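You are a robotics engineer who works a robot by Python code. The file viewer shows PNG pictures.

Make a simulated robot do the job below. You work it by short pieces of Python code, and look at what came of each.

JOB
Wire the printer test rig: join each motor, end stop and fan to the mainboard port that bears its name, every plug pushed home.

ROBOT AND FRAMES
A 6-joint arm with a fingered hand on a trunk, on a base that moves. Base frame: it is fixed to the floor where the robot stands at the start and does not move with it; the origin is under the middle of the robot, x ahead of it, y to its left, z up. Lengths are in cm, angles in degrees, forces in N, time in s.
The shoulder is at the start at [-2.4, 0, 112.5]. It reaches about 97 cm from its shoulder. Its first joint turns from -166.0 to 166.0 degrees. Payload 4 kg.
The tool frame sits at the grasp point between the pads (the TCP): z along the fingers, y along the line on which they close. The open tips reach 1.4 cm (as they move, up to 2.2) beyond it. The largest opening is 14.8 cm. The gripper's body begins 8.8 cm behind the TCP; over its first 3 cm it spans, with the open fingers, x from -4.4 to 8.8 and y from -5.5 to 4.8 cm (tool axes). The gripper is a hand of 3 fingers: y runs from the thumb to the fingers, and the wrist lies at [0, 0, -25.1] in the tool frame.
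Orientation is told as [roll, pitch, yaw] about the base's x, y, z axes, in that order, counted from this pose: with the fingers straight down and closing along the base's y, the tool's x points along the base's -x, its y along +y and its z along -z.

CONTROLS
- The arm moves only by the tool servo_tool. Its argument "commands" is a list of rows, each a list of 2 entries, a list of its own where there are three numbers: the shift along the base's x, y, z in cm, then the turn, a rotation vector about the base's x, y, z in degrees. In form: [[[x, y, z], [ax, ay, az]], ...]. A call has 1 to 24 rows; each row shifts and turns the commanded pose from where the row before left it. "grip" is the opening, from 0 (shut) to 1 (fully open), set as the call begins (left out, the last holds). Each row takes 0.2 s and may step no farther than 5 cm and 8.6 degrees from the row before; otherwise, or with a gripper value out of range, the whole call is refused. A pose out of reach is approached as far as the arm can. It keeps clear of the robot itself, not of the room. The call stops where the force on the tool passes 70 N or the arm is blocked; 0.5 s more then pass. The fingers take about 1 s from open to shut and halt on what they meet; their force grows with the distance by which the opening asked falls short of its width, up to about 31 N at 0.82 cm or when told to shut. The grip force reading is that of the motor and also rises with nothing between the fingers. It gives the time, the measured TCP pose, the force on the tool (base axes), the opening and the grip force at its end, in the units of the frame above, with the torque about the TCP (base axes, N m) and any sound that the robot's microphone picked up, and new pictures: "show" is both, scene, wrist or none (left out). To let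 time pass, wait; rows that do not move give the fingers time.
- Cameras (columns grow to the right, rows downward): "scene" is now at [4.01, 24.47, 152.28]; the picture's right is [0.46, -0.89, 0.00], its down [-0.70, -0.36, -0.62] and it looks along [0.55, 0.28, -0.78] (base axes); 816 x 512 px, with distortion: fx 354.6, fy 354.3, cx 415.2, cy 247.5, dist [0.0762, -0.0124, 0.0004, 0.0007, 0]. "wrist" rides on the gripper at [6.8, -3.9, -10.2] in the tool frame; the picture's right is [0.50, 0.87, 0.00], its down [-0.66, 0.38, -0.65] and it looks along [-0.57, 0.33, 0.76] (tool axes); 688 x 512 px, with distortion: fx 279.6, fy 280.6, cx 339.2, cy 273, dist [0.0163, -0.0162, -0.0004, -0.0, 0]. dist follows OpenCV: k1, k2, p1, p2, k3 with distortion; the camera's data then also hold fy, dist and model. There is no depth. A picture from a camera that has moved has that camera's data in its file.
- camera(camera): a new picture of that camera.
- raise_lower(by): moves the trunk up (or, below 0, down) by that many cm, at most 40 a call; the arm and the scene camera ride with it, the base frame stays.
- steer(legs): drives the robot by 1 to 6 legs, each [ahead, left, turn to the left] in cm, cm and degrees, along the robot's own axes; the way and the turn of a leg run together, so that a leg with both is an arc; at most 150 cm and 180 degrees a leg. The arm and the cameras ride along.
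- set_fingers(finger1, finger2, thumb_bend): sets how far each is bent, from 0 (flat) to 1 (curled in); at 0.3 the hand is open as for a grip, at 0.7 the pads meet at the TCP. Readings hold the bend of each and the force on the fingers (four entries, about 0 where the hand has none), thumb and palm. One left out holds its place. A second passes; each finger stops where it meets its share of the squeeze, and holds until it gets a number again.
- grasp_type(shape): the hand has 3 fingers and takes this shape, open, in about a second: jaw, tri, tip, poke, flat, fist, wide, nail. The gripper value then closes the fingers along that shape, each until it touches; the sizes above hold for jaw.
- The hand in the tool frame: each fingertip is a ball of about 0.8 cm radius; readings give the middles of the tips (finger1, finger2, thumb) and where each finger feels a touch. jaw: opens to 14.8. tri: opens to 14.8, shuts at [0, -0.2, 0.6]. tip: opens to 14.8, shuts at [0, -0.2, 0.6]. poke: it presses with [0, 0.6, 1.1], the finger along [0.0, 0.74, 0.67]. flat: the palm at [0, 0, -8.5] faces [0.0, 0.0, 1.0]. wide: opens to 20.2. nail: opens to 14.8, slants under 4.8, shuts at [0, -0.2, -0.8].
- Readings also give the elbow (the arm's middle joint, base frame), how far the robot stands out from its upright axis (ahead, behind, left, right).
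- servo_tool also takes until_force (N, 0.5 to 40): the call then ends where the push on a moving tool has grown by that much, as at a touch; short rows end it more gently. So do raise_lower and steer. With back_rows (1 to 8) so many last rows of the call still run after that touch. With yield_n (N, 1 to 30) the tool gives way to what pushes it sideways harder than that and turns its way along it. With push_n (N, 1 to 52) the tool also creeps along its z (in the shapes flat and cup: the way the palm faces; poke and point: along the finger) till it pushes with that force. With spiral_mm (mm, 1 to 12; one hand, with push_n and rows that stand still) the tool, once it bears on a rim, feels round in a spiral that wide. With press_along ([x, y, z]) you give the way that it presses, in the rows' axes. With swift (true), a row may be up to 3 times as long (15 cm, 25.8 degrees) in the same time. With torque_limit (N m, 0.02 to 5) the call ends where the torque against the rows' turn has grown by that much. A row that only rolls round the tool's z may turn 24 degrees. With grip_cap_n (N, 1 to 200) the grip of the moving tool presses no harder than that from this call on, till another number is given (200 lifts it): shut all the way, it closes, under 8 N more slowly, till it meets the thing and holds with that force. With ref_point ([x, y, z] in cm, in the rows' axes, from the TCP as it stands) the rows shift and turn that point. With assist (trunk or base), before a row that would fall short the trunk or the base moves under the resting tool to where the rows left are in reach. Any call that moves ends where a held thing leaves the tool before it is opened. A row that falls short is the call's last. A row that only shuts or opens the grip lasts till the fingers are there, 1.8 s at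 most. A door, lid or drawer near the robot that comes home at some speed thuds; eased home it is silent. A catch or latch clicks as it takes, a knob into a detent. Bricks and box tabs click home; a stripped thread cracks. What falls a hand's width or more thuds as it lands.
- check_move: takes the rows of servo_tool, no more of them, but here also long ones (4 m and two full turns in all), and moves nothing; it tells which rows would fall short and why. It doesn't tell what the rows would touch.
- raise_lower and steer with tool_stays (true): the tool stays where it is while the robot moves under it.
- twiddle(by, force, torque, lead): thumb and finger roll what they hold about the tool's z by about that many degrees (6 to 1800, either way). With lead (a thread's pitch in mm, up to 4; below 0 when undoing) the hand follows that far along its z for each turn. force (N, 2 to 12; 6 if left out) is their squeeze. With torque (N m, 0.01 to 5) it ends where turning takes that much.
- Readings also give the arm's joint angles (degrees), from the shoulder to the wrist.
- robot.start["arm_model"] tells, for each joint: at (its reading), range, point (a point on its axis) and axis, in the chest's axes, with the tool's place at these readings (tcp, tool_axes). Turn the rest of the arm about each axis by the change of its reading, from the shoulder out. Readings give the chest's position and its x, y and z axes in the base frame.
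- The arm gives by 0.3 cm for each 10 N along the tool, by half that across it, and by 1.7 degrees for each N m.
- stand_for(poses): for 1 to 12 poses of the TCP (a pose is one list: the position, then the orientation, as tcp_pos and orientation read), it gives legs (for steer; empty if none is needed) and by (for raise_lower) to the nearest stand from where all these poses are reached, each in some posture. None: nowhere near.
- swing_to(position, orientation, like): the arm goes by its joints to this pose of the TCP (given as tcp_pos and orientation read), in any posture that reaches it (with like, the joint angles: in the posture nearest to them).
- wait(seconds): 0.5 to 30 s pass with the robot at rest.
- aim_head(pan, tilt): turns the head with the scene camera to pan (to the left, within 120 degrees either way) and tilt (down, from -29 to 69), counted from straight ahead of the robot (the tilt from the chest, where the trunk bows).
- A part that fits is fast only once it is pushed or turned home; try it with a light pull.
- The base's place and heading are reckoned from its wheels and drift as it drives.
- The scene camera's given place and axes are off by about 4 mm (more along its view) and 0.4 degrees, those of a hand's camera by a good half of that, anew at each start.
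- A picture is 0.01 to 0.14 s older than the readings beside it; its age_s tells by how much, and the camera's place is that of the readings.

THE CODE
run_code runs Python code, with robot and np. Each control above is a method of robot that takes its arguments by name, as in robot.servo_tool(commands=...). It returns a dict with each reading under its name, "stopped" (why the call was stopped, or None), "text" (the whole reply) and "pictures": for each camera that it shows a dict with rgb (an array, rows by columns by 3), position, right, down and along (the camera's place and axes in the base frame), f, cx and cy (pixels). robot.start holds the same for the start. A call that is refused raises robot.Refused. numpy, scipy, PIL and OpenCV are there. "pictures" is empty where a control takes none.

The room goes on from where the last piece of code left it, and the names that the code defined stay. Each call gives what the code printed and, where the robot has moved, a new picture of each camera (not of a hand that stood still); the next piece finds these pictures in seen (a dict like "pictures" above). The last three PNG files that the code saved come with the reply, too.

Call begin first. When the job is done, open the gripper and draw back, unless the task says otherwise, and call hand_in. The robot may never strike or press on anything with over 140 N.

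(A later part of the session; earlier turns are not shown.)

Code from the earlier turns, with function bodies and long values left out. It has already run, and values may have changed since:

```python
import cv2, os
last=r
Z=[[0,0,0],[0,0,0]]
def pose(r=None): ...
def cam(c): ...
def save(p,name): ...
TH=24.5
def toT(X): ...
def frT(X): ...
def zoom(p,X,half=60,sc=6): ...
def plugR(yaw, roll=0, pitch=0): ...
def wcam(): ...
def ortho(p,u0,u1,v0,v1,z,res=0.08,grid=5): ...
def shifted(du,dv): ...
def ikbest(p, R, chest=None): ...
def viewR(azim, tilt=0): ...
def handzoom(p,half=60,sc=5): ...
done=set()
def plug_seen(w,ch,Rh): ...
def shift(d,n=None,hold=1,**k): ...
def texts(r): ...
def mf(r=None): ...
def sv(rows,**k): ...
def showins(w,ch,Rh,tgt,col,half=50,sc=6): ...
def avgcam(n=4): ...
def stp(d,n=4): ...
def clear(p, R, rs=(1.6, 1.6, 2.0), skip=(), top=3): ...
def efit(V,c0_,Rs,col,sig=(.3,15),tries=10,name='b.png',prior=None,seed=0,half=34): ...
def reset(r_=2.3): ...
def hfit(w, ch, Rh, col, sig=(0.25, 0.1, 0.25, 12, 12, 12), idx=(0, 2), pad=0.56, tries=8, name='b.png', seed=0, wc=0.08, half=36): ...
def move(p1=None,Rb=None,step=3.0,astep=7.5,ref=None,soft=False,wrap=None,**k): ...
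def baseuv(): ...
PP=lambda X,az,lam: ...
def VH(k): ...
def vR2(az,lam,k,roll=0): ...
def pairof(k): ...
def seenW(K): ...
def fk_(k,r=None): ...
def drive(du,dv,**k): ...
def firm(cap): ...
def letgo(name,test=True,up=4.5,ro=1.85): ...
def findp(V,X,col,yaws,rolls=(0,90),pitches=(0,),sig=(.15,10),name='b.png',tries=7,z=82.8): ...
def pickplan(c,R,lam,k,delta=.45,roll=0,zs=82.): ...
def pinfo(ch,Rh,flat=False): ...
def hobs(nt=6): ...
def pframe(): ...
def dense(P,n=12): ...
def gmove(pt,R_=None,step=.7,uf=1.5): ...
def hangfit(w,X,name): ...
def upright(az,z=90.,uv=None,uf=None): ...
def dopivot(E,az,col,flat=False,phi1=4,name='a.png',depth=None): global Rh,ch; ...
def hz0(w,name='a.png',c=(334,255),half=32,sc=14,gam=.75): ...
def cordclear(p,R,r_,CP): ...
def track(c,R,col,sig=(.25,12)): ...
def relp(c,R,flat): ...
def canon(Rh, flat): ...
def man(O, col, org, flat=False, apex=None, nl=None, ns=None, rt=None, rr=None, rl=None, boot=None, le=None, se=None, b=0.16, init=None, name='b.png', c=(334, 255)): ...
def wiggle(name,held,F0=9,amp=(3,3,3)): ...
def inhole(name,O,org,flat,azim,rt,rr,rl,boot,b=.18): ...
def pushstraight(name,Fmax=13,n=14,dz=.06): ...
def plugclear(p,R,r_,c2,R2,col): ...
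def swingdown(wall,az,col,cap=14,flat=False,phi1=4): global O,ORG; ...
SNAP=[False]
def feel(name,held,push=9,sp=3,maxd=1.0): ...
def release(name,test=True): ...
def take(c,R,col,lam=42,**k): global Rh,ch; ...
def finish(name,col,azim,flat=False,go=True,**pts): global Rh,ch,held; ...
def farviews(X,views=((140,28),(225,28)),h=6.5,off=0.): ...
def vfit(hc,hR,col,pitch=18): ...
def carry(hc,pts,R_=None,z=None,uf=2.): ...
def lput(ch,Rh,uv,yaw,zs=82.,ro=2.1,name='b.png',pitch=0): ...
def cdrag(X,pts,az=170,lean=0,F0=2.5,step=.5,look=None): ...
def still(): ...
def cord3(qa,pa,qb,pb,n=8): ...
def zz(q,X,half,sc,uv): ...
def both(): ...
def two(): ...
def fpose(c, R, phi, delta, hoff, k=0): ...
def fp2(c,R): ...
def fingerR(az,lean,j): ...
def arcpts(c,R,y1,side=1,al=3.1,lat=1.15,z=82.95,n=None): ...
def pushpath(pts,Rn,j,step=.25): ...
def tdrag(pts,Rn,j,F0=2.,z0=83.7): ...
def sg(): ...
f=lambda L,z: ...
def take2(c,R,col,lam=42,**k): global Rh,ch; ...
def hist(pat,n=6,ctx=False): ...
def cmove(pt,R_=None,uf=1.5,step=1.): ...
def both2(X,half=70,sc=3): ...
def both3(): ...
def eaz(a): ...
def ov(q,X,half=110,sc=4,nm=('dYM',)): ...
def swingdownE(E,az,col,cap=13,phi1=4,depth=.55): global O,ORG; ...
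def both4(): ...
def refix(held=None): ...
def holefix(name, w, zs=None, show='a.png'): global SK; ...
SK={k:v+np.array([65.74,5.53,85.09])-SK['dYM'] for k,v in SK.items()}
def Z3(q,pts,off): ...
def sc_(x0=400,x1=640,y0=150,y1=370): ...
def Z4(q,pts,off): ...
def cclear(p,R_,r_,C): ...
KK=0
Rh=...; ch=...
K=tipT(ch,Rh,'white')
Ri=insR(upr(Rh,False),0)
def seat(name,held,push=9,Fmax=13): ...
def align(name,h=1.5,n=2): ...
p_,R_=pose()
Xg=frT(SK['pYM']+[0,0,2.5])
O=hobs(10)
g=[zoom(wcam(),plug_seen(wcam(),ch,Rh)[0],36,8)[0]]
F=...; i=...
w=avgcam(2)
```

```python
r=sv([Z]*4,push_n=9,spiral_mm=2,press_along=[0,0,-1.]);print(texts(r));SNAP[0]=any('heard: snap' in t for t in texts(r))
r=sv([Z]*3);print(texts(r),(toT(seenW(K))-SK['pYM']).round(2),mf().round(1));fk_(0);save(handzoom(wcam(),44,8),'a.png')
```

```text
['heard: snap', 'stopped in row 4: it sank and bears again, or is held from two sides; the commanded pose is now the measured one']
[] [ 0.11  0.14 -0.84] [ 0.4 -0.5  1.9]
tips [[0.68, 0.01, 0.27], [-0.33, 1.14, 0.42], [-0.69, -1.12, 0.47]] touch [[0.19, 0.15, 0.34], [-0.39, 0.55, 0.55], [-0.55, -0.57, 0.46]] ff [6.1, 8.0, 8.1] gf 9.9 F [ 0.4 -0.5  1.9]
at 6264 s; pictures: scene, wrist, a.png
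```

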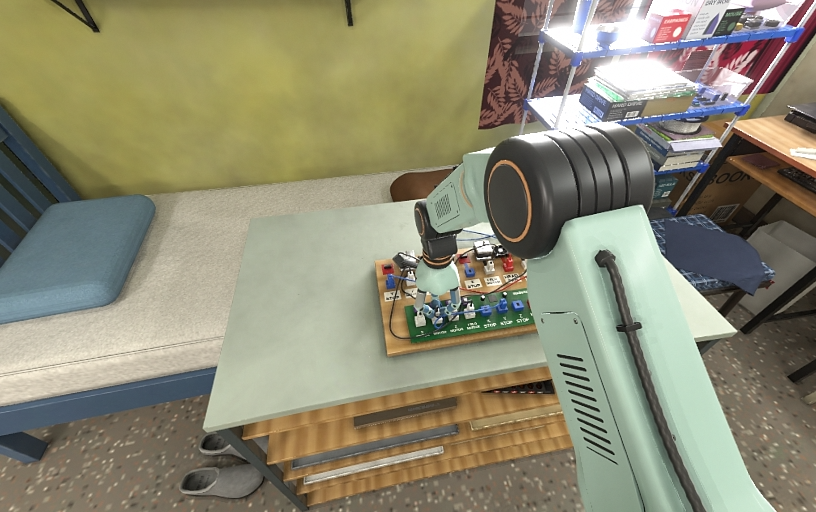

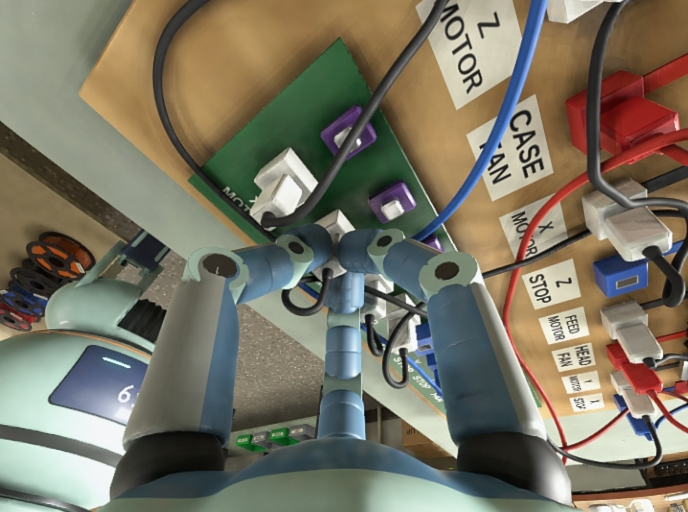

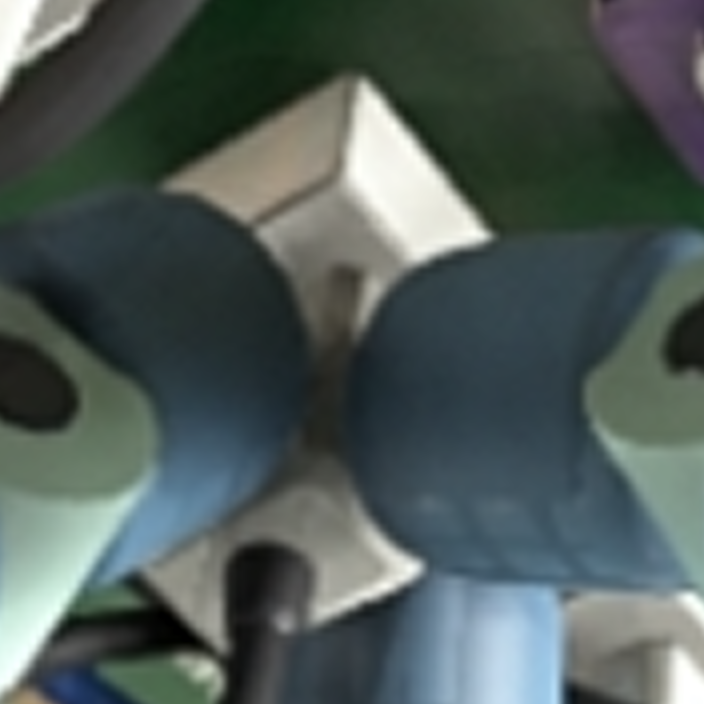

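```python
ok=letgo('pYM',ro=1.62);print(ok);shift([0,0,4],n=4,hold=2,until_force=2.);reset(2.8);still();print(len(done))
move(frT([56,20,104]),viewR(180,8),step=3);w=avgcam(3);save(ortho(w,46,78,-4,44,85.5,res=.04),'a.png')
move(frT([78,10,101]),viewR(180,15),step=3);w=avgcam(3);save(ortho(w,68,98,-8,30,82.3,res=.04),'b.png')
```

```text
push [ 0.1 -0.7  5.3] []
pull [-0.2 -0.1 -2.3] []
tips [[1.54, -0.02, 0.6], [-0.96, 1.49, 0.67], [-0.85, -1.44, 0.63]] touch [] ff [0.0, 0.2, 0.0] gf 0.1 F [ 0.2 -0.2  0.4]
up None [0.1, 0.1, 0.0, 0.0, 0.1, 0.0]
True
[54.  32.7 96.2] [ 0.2  0.2 -0.5] [0.0, 0.0, 0.1, 0.0, 0.1, 0.0] [-8. 32.  0. 90. -0. 57. 73.]
15
Traceback (most recent call last):
  File "code653", line 3, in <module>
    move(frT([78,10,101]),viewR(180,15),step=3);w=avgcam(3);save(ortho(w,68,98,-8,30,82.3,res=.04),'b.png')
    ~~~~^^^^^^^^^^^^^^^^^^^^^^^^^^^^^^^^^^^^^^^
  File "code302", line 13, in move
    raise Halt('infeasible %s'%why)
Halt: infeasible [('reach', array([ 13.,  70.,   0.,   8.,   5.,  80., -73.])), ('joint', 6, array([   9.,   29.,    0.,   82.,    3.,   51., -175.]))]
at 6285 s; pictures: scene, wrist, a.png
```

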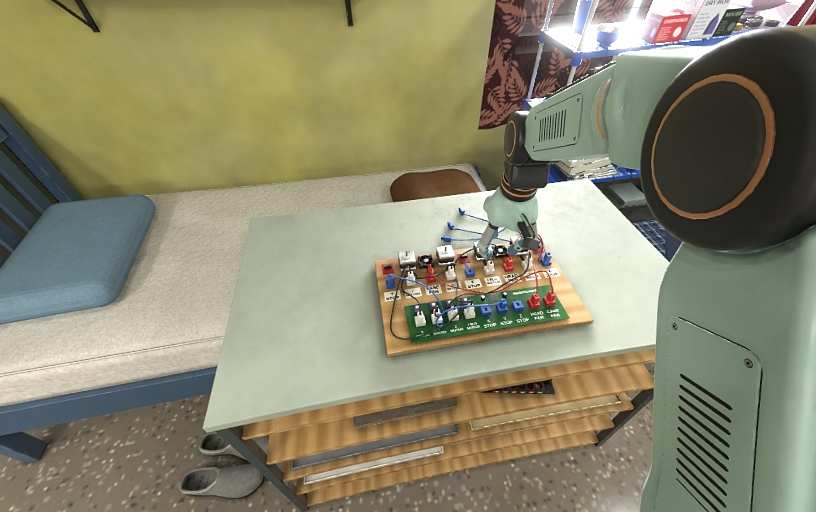

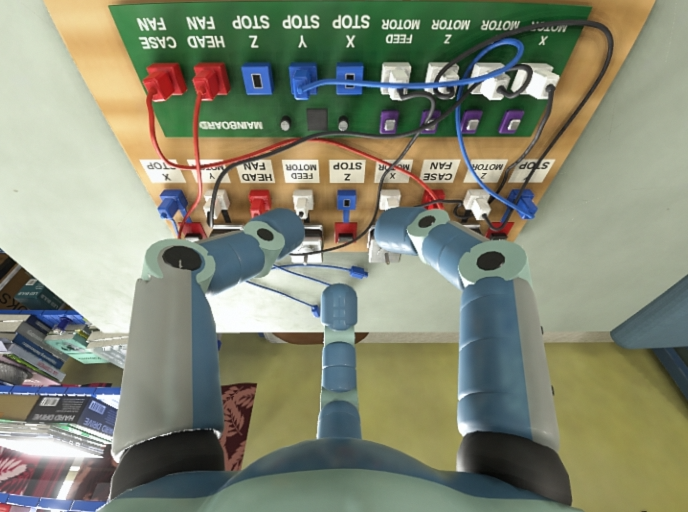

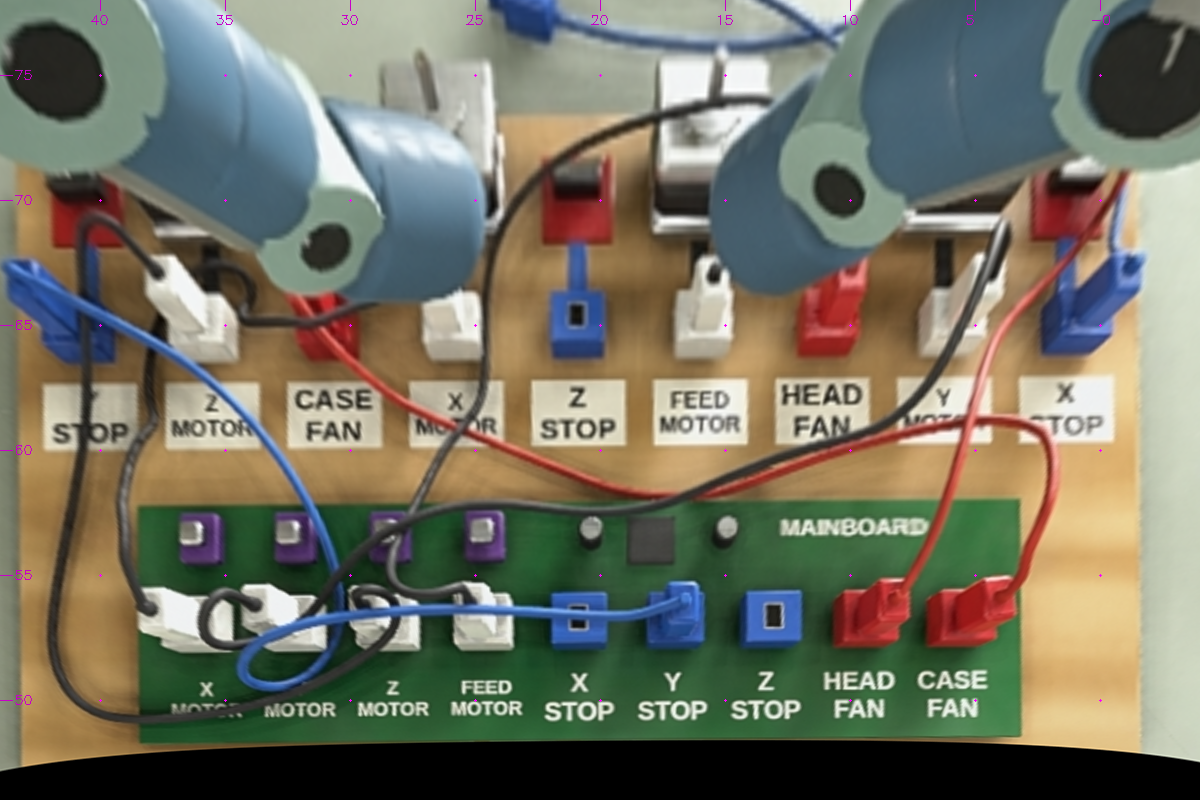

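```python
bu,bv=baseuv(); drive(9.6-bu,14-bv); print(baseuv())
move(frT([64,20,98]),viewR(180,12),step=3);holefix('dZS',avgcam(2))
move(frT([84,12,101]),viewR(180,25),step=3);qa=avgcam(3);save(ortho(qa,68,98,-8,30,82.3,res=.035),'a.png')
move(frT([84,5,92]),viewR(170,25),step=3);qb=avgcam(3);save(zoom(qb,frT([81,6,82.3]),120,4)[0],'b.png')
```

```text
base [ 9.39 13.91] 24.4 None
[ 9.39 13.91]
hole dZS [65.66 21.09 85.09] score 0.93 moved [0.   0.22 0.  ]
at 6291 s; pictures: scene, wrist, a.png, b.png
```

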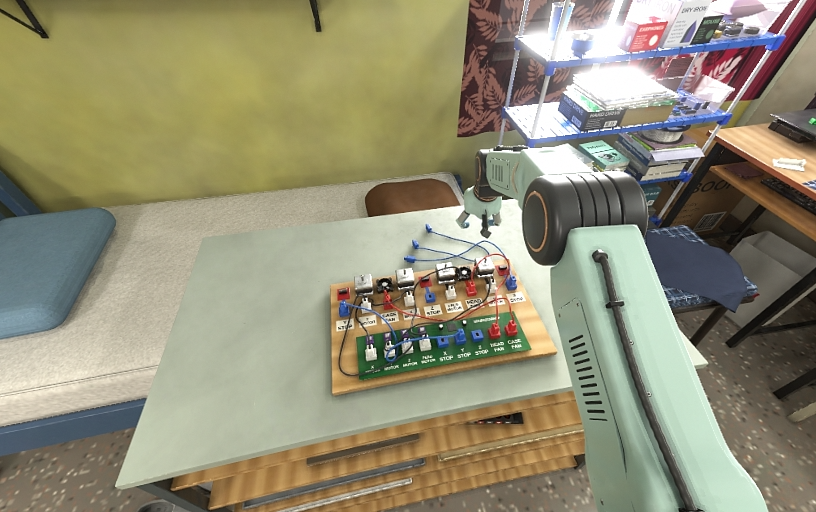

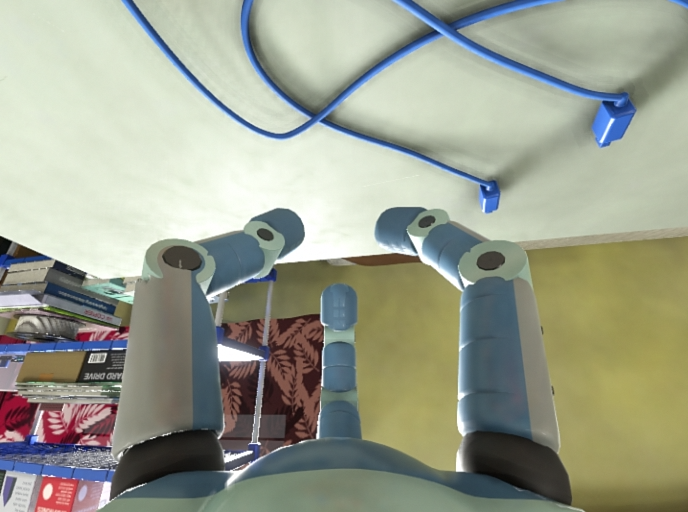

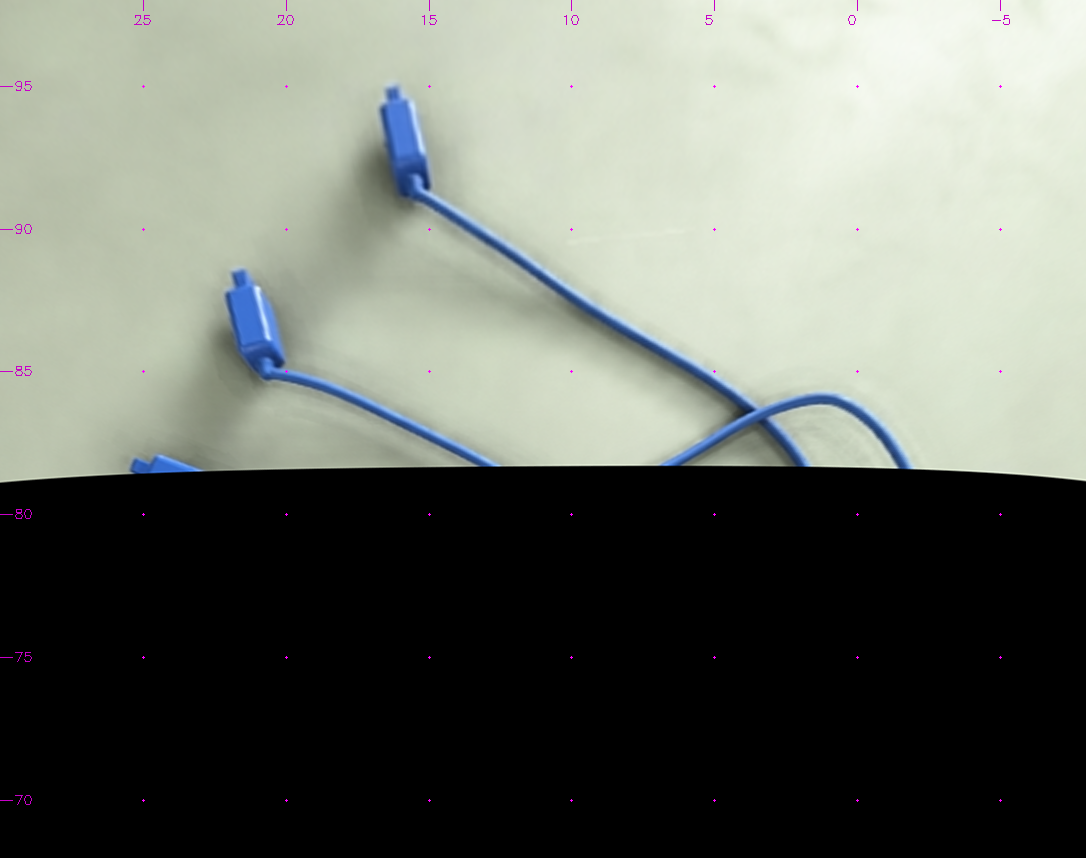

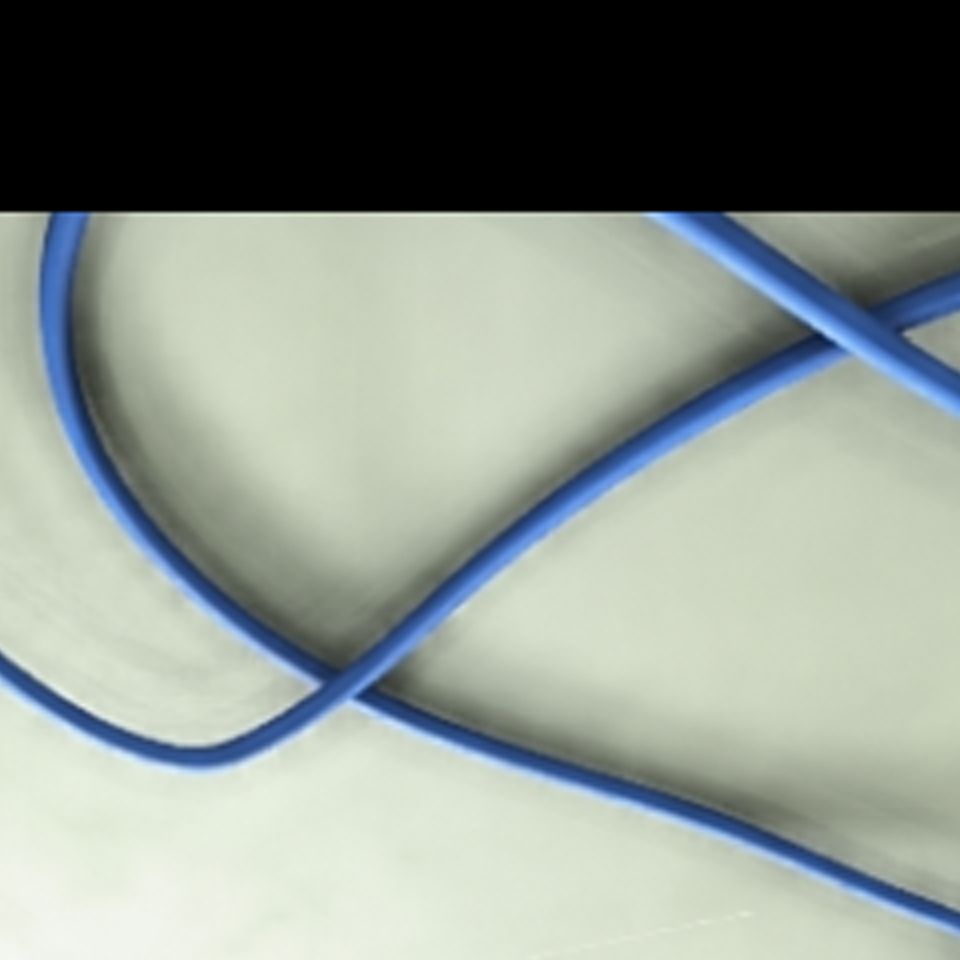

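```python
X=frT([85,21.5,82.8]);V=farviews(X,views=((150,28),(210,28)),h=6.5,off=0.)
P3=findp(V,frT([86.2,21.2,82.8]),'blue',(10,),rolls=(0,),name='b.png');P1=findp(V,frT([81.2,23.6,82.8]),'blue',(88,),rolls=(0,90),name='c.png')
save(np.hstack([ortho(q,77,91,12,28,82.6,res=.022,grid=1) for q in V]),'a.png')
for lam in (36,42): p_,R_=pickplan(*P3,lam,0);print(lam,ikbest(p_,R_),clear(p_,R_,(2.15,)*3),plugclear(p_,R_,2.15,*P1,'blue'))
```

```text
efit [(-108, [86.09, 20.94, 82.71], [15.0, 0.0, 2.0]), (-107, [86.08, 20.93, 82.7], [15.0, 0.0, 2.0]), (-107, [86.08, 20.93, 82.7], [15.0, 0.0, 2.0])]
efit [(-155, [80.68, 23.26, 82.67], [70.0, -1.0, -1.0]), (-154, [80.68, 23.25, 82.67], [70.0, -2.0, 0.0]), (-152, [80.71, 23.25, 82.65], [71.0, -2.0, 1.0])]
36 (array([-3., 60.,  0., 64., 28., 15., 22.]), True) [(-0.08, 'table', 'f20'), (3.49, 'dFMmotor', 'body'), (3.93, 'dFMshaft', 'body')] (0.19, 29)
42 (array([ -2.,  59.,   0.,  70.,  72.,   9., -22.]), True) [(-0.11, 'table', 'f20'), (2.22, 'dFMmotor', 'body'), (2.63, 'dFMshaft', 'body')] (-0.08, 29)
at 6295 s; pictures: scene, wrist, b.png, c.png, a.png
```

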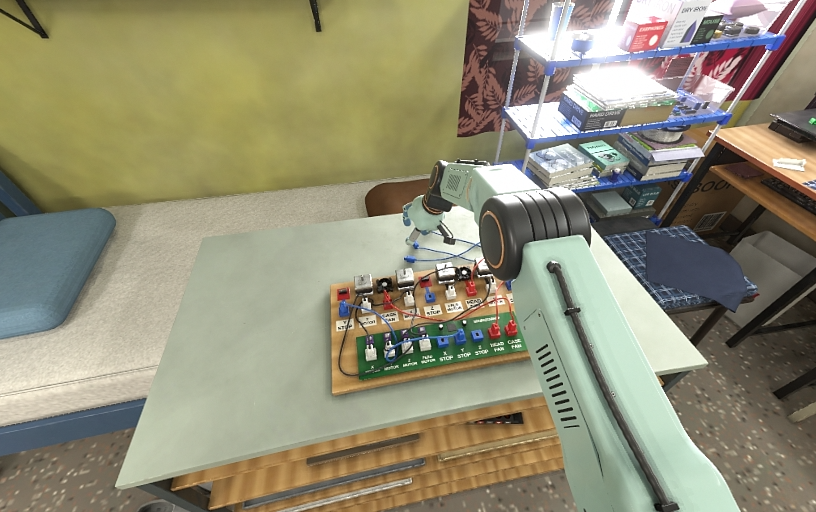

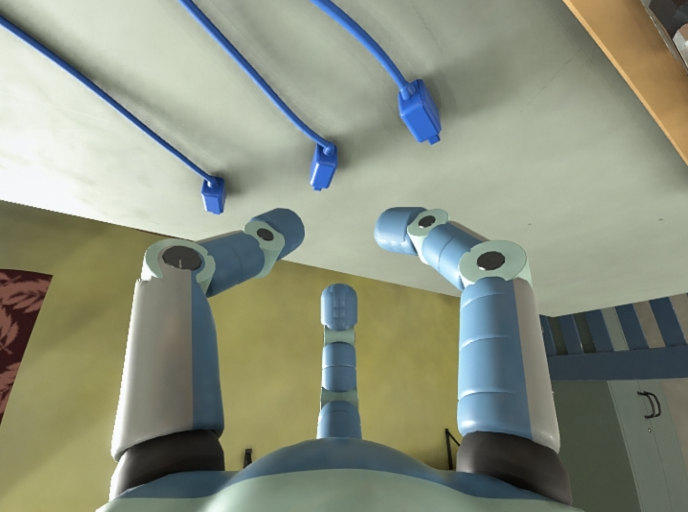

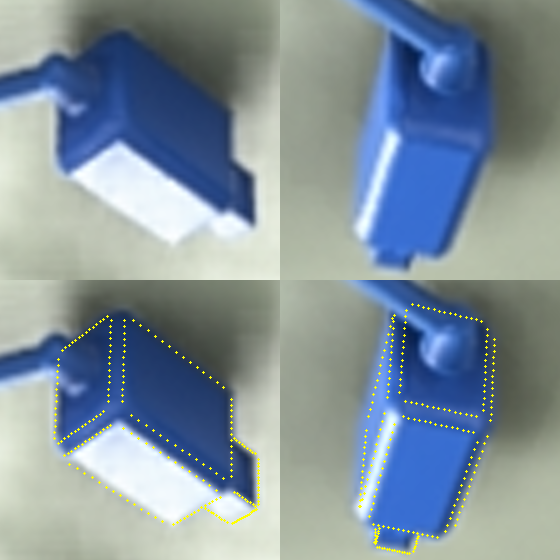

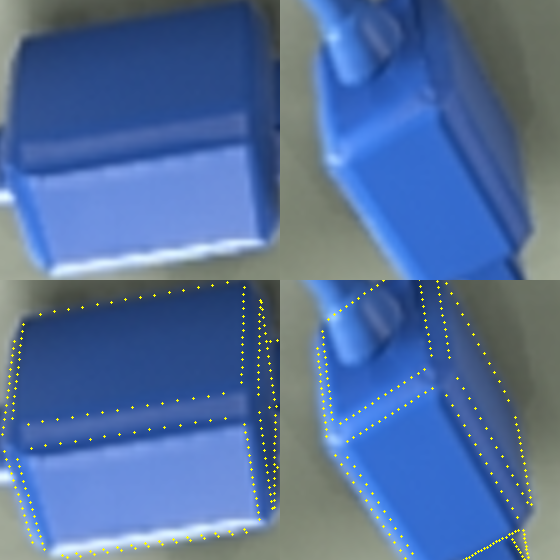

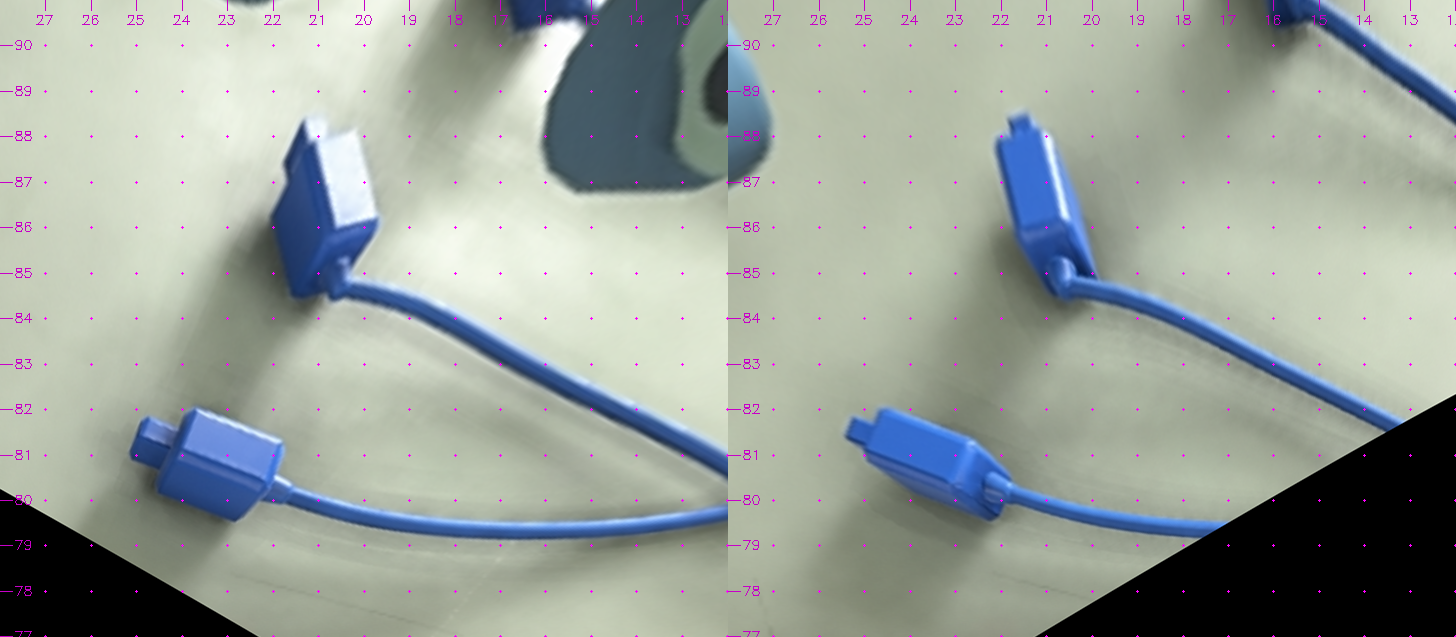

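```python
bu,bv=baseuv()
for u,v in ((9.4,14),(5,14),(9.4,26),(6,26),(4,22),(9.4,32)):
    ck=shifted(u-bu,v-bv);print(u,v,[ikbest(*pickplan(*P3,lam,0),ck)[0].tolist() for lam in (36,)],ikbest(*PP([64.5,21,87],180,0),ck)[0])
for u,v in ((9.6,14),(9.6,0),(9.6,-8)):
    ck=shifted(u-bu,v-bv);print('P1',u,v,[ikbest(*pickplan(*P1,lam,0),ck) for lam in (36,42)])
for lam in (36,42): print(clear(*pickplan(*P1,lam,0),(2.15,)*3))
```

```text
9.4 14 [[-3.0, 60.0, 0.0, 64.0, 28.0, 15.0, 22.0]] [-7. 43.  0. 84. -1. 45. 65.]
5 14 [[-3.0, 69.0, 0.0, 44.0, 17.0, 25.0, 34.0]] [-7. 49.  0. 72. -1. 52. 65.]
9.4 26 [[8.0, 61.0, 0.0, 62.0, 42.0, 21.0, 1.0]] [ 5. 43.  0. 85.  1. 45. 52.]
6 26 [[7.0, 68.0, 0.0, 47.0, 31.0, 28.0, 14.0]] [ 4. 47.  0. 75.  1. 50. 52.]
4 22 [[4.0, 72.0, 0.0, 37.0, 23.0, 31.0, 24.0]] [ 1. 50.  0. 70.  0. 53. 57.]
9.4 32 [[13.0, 63.0, 0.0, 57.0, 43.0, 26.0, -3.0]] [11. 44.  0. 83.  2. 46. 46.]
P1 9.6 14 [(array([  4.,  67.,   0.,  48.,  44.,  55., -39.]), True), (array([  6.,  68.,   0.,  50.,  52.,  56., -46.]), True)]
P1 9.6 0 [(array([ -8.,  68.,   0.,  46.,  42.,  49., -28.]), True), (array([ -6.,  68.,   0.,  50.,  53.,  48., -38.]), True)]
P1 9.6 -8 [(array([-14.,  73.,   0.,  36.,  38.,  49., -18.]), True), (array([-13.,  71.,   0.,  43.,  49.,  46., -29.]), True)]
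[(-0.09, 'board', 'th5'), (-0.08, 'table', 'f20'), (0.55, 'dZSstop', 'th7')]
[(-0.27, 'board', 'th5'), (-0.11, 'table', 'f20'), (0.22, 'dFMmotor', 'th10')]
at 6295 s; pictures: none, as the robot has not moved
```

```python
move(frT([80,18,100]),viewR(180,25),step=3);drive(-3.2,8);print(baseuv())
move(frT([64,20,98]),viewR(180,12),step=3);holefix('dZS',avgcam(2));move(frT([80,21,97]),viewR(180,28),step=3)
X=frT([86.1,20.95,82.75]);V=farviews(X,views=((155,32),(205,34)),h=6.5,off=-.5);print(len(V))
P3=efit(V,X,[plugR(TH+15)],'blue',sig=(.3,6),tries=8,half=28,name='c.png');p_,R_=pickplan(*P3,37,0);print(ikbest(p_,R_),ikbest(p_+[0,0,4],R_))
```

```text
base [ 6.55 21.74] 24.7 None
[ 6.55 21.74]
hole dZS [65.58 20.97 85.09] score 0.93 moved [-0.08 -0.12  0.  ]
2
efit [(-106, [86.12, 20.88, 82.84], [14.0, 1.0, 2.0]), (-106, [86.1, 20.88, 82.85], [14.0, 1.0, 2.0]), (-105, [86.16, 20.86, 82.8], [14.0, 1.0, -2.0])]
(array([ 4., 65.,  0., 53., 31., 22., 17.]), True) (array([ 4., 61.,  0., 55., 28., 24., 20.]), True)
at 6304 s; pictures: scene, wrist, c.png
```

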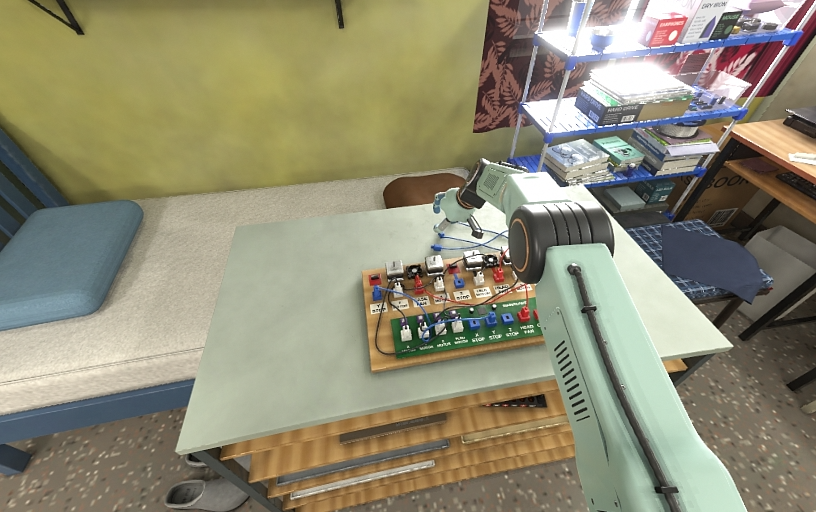

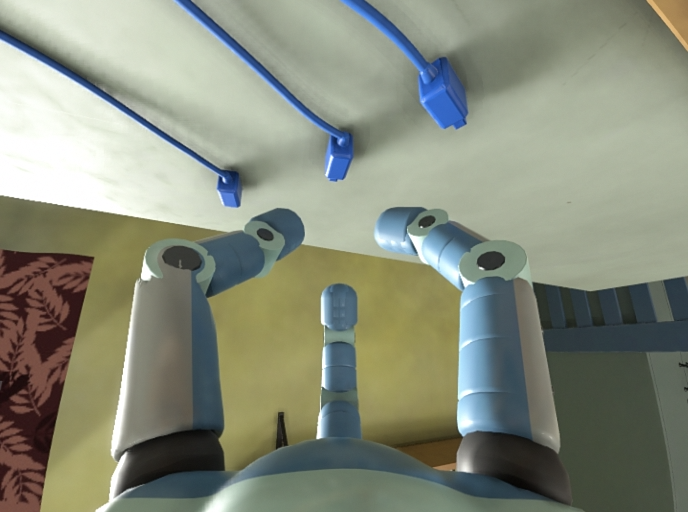

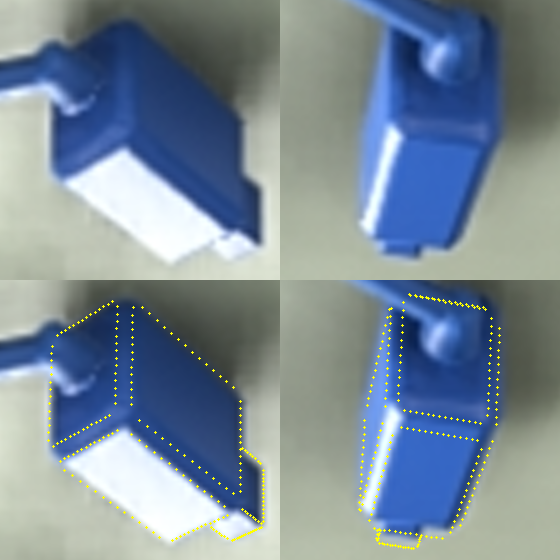

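```python
c,R=P3;take(c,plugR(TH+14),'blue',lam=37,hz=1.0,zs=81.93,delta=.47)
```

```text
clear [(0.21, 'table', 'f20'), (3.52, 'dFMmotor', 'body'), (3.91, 'dFMshaft', 'body')]
recen [ 0.14 -0.07] 0.6 -50.4
height 1.08 tips [[1.4, 0.0, 0.53], [-0.8, 1.34, 0.68], [-0.75, -1.37, 0.54]] touch [None, None, [-1.18, -1.21, 1.38]] ff [0.2, 0.3, 1.8] gf 0.2 F [ 0.3 -0.1  1.7]
tips [[1.19, -0.0, 0.39], [-0.57, 1.15, 0.48], [-0.75, -1.32, 0.48]] touch [[0.77, 0.03, 0.99], [-0.73, 0.49, 0.47], [-0.7, -0.59, 0.48]] ff [2.5, 3.5, 3.6] gf 4.9 F [0.2 0.3 1.6]
tips [[1.04, -0.09, 0.36], [-0.64, 1.04, 0.39], [-0.75, -1.32, 0.48]] touch [[0.61, 0.06, 1.01], [-0.69, 0.54, 0.42], [-0.79, -0.63, 0.57]] ff [1.4, 4.9, 5.4] gf 6.5 F [-0.1  0.1 -0.1]
-21.9 {'c': [-0.49, -0.11, 1.0], 'phi': 48.1, 'yaw': -5.1, 'roll': -2.2}
-20.8 {'c': [-0.54, -0.15, 0.99], 'phi': 49.4, 'yaw': -4.0, 'roll': 1.5}
-20.0 {'c': [-0.46, -0.16, 0.99], 'phi': 45.1, 'yaw': -1.6, 'roll': 1.5}
pinch in plug [[-0.61, -1.11, 0.31], [-0.43, 1.24, 0.26]]
[ 0.52  0.28 48.31]
at 6323 s; pictures: scene, wrist, a.png, b.png
```

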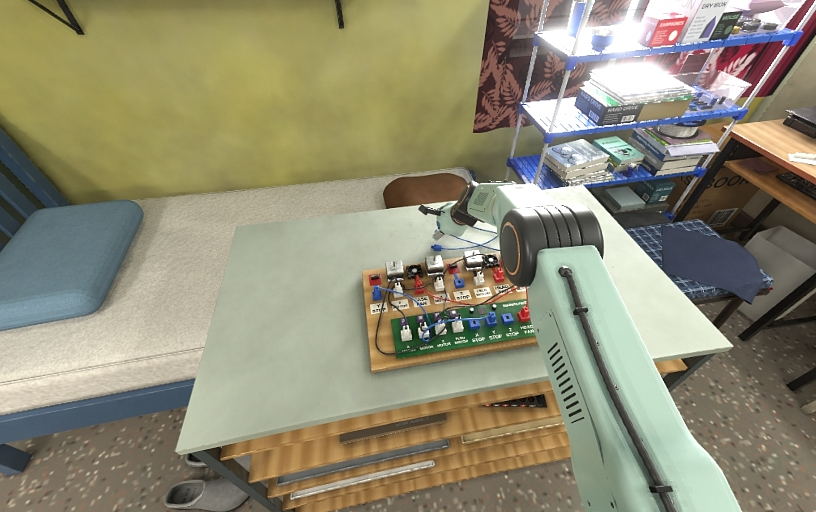

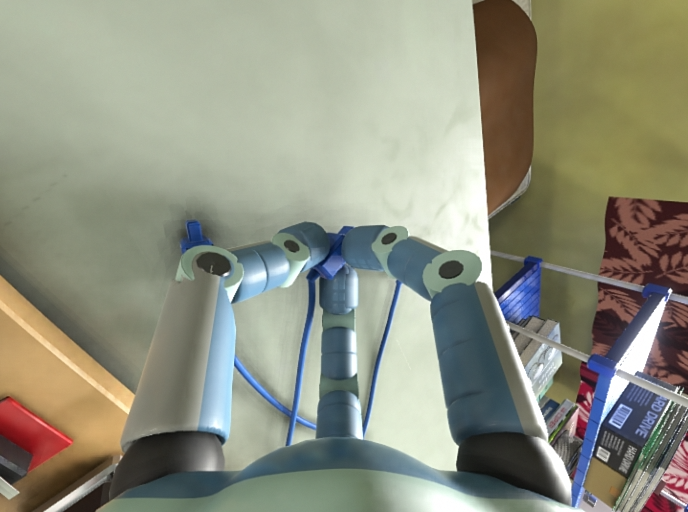

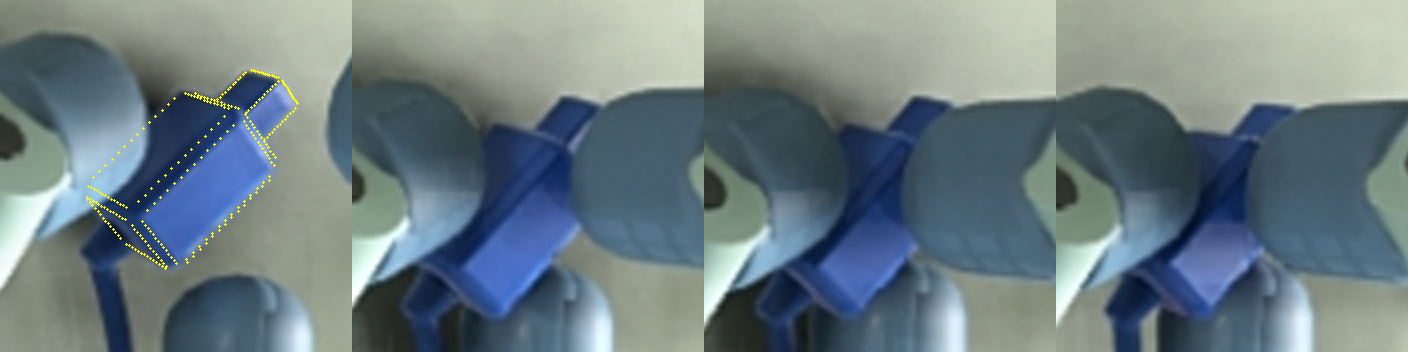

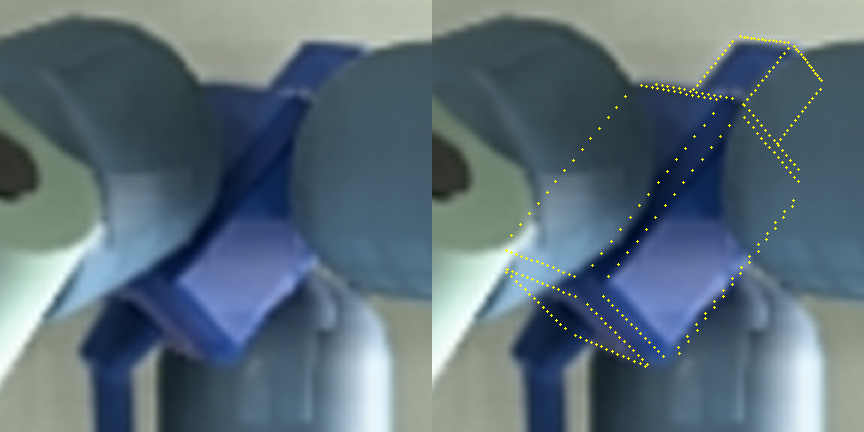

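```python
Pc,Fp=pframe();g=[]
def sc_(x0=380,x1=600,y0=180,y1=350): s=cam('scene');g.append(cv2.resize(s['rgb'][y0:y1,x0:x1],None,fx=2,fy=2,interpolation=cv2.INTER_CUBIC))
cmove((84,20,89),uf=2.);cmove((77,19,95),vR2(188,22,0),uf=2.);sc_()
upright(180,95,(68,20),uf=2.);still();sc_()
upright(180,92,(62.5,21),uf=2.);still();sc_();save(np.hstack(g),'a.png')
holefix('dZS',avgcam(2));fk_(0)
ch,Rh=hfit(avgcam(4),ch,Rh,'blue',sig=(.12,.1,.12,7,6,6),idx=pairof(KK),pad=.57,wc=.12);print(np.round(pinfo(ch,Rh),2))
```

```text
(84, 20, 89) True [ 0.1 -0.2  0.1] [1.2, 6.2, 0.0, 0.0, 7.0, 0.1] []
(77, 19, 95) True [ 0.2 -0.1  0.1] [0.8, 6.7, 0.0, 0.1, 6.7, 0.1] []
[68.6 20.1 95.8] [ 0.4 -0.4 -0.5] [2.6, 3.7, 0.1, 0.0, 3.8, 0.1] [ 3. 45.  0. 64.  4. 64. 58.]
[63.2 20.9 92.4] [ 0.1 -0.3  0.1] [2.5, 3.9, 0.1, 0.0, 4.0, 0.0] [ 2. 39.  0. 83.  2. 51. 61.]
hole dZS [65.66 20.95 85.09] score 0.95 moved [ 0.08 -0.02  0.  ]
tips [[1.01, 0.02, 0.41], [-0.52, 1.24, 0.52], [-0.68, -1.18, 0.58]] touch [[0.68, 0.43, 1.23], [-0.58, 0.55, 0.5], [-0.66, -0.64, 0.52]] ff [2.5, 3.9, 4.0] gf 4.5 F [ 0.1 -0.3  0.1]
-19.6 {'c': [-0.48, -0.05, 0.99], 'phi': 49.1, 'yaw': -4.8, 'roll': -3.3}
-18.9 {'c': [-0.48, -0.0, 1.08], 'phi': 46.1, 'yaw': -2.6, 'roll': -3.3}
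-18.3 {'c': [-0.45, -0.03, 1.02], 'phi': 46.2, 'yaw': -3.8, 'roll': -4.1}
pinch in plug [[-0.44, -1.27, 0.26], [-0.32, 1.15, 0.25]]
[ 0.38  0.25 49.3 ]
at 6340 s; pictures: scene, wrist, a.png, b.png
```

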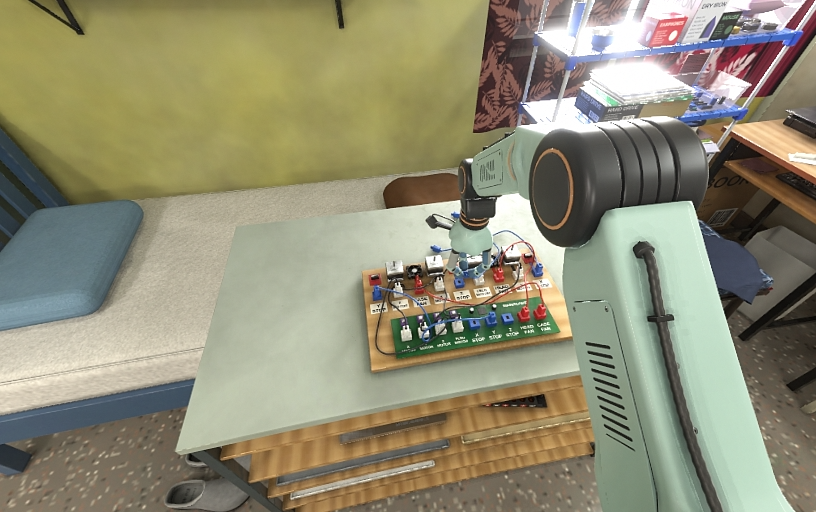

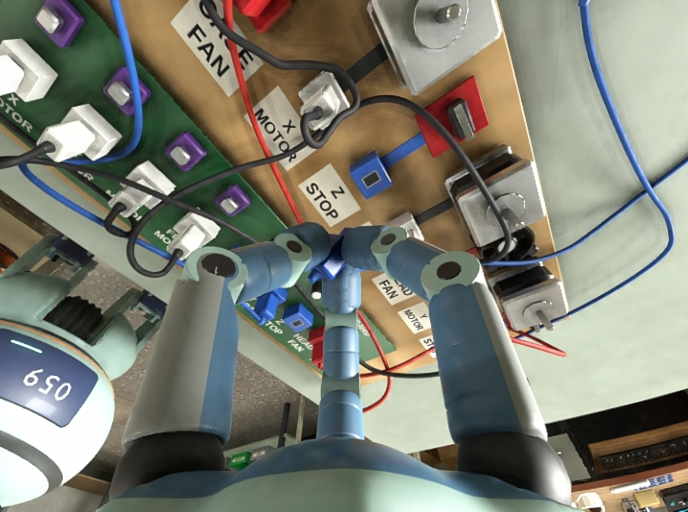

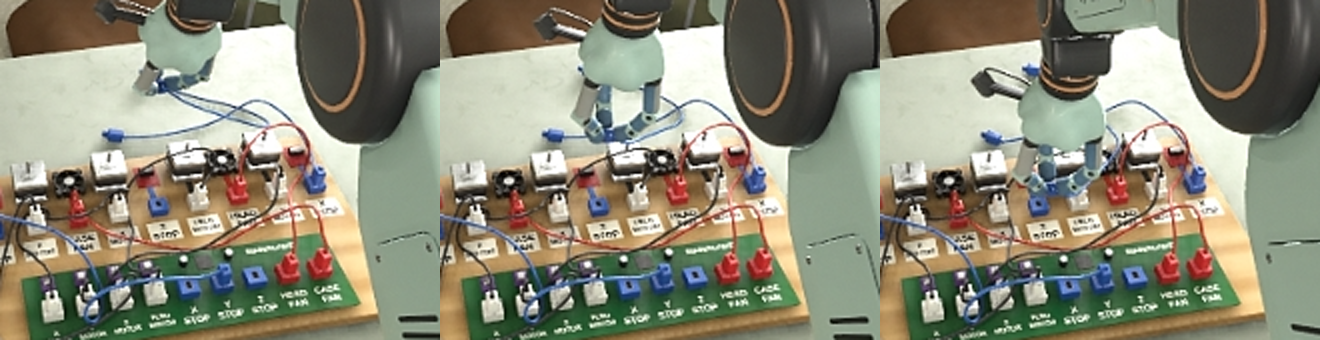

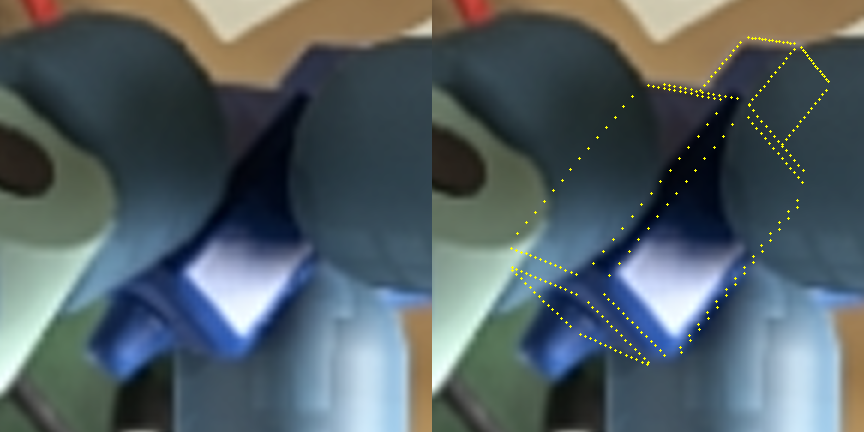

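```python
upright(180,88.3,(62.4,21.0),uf=2.);still();Xg=frT([63.5,20.5,86.5])
q=dict(cam('scene'));q['rgb']=np.mean([cam('scene')['rgb'].astype(float) for i in range(4)],0).astype(np.uint8)
save(np.hstack([zoom(avgcam(2),Xg,80,5)[0],zoom(q,Xg,25,16)[0]]),'a.png')
```

```text
[63.2 21.  88.7] [-0.1  0.   0.1] [2.6, 3.8, 0.0, 0.0, 4.3, 0.0] [ 2. 42.  0. 83.  2. 47. 61.]
at 6342 s; pictures: scene, wrist, a.png
```

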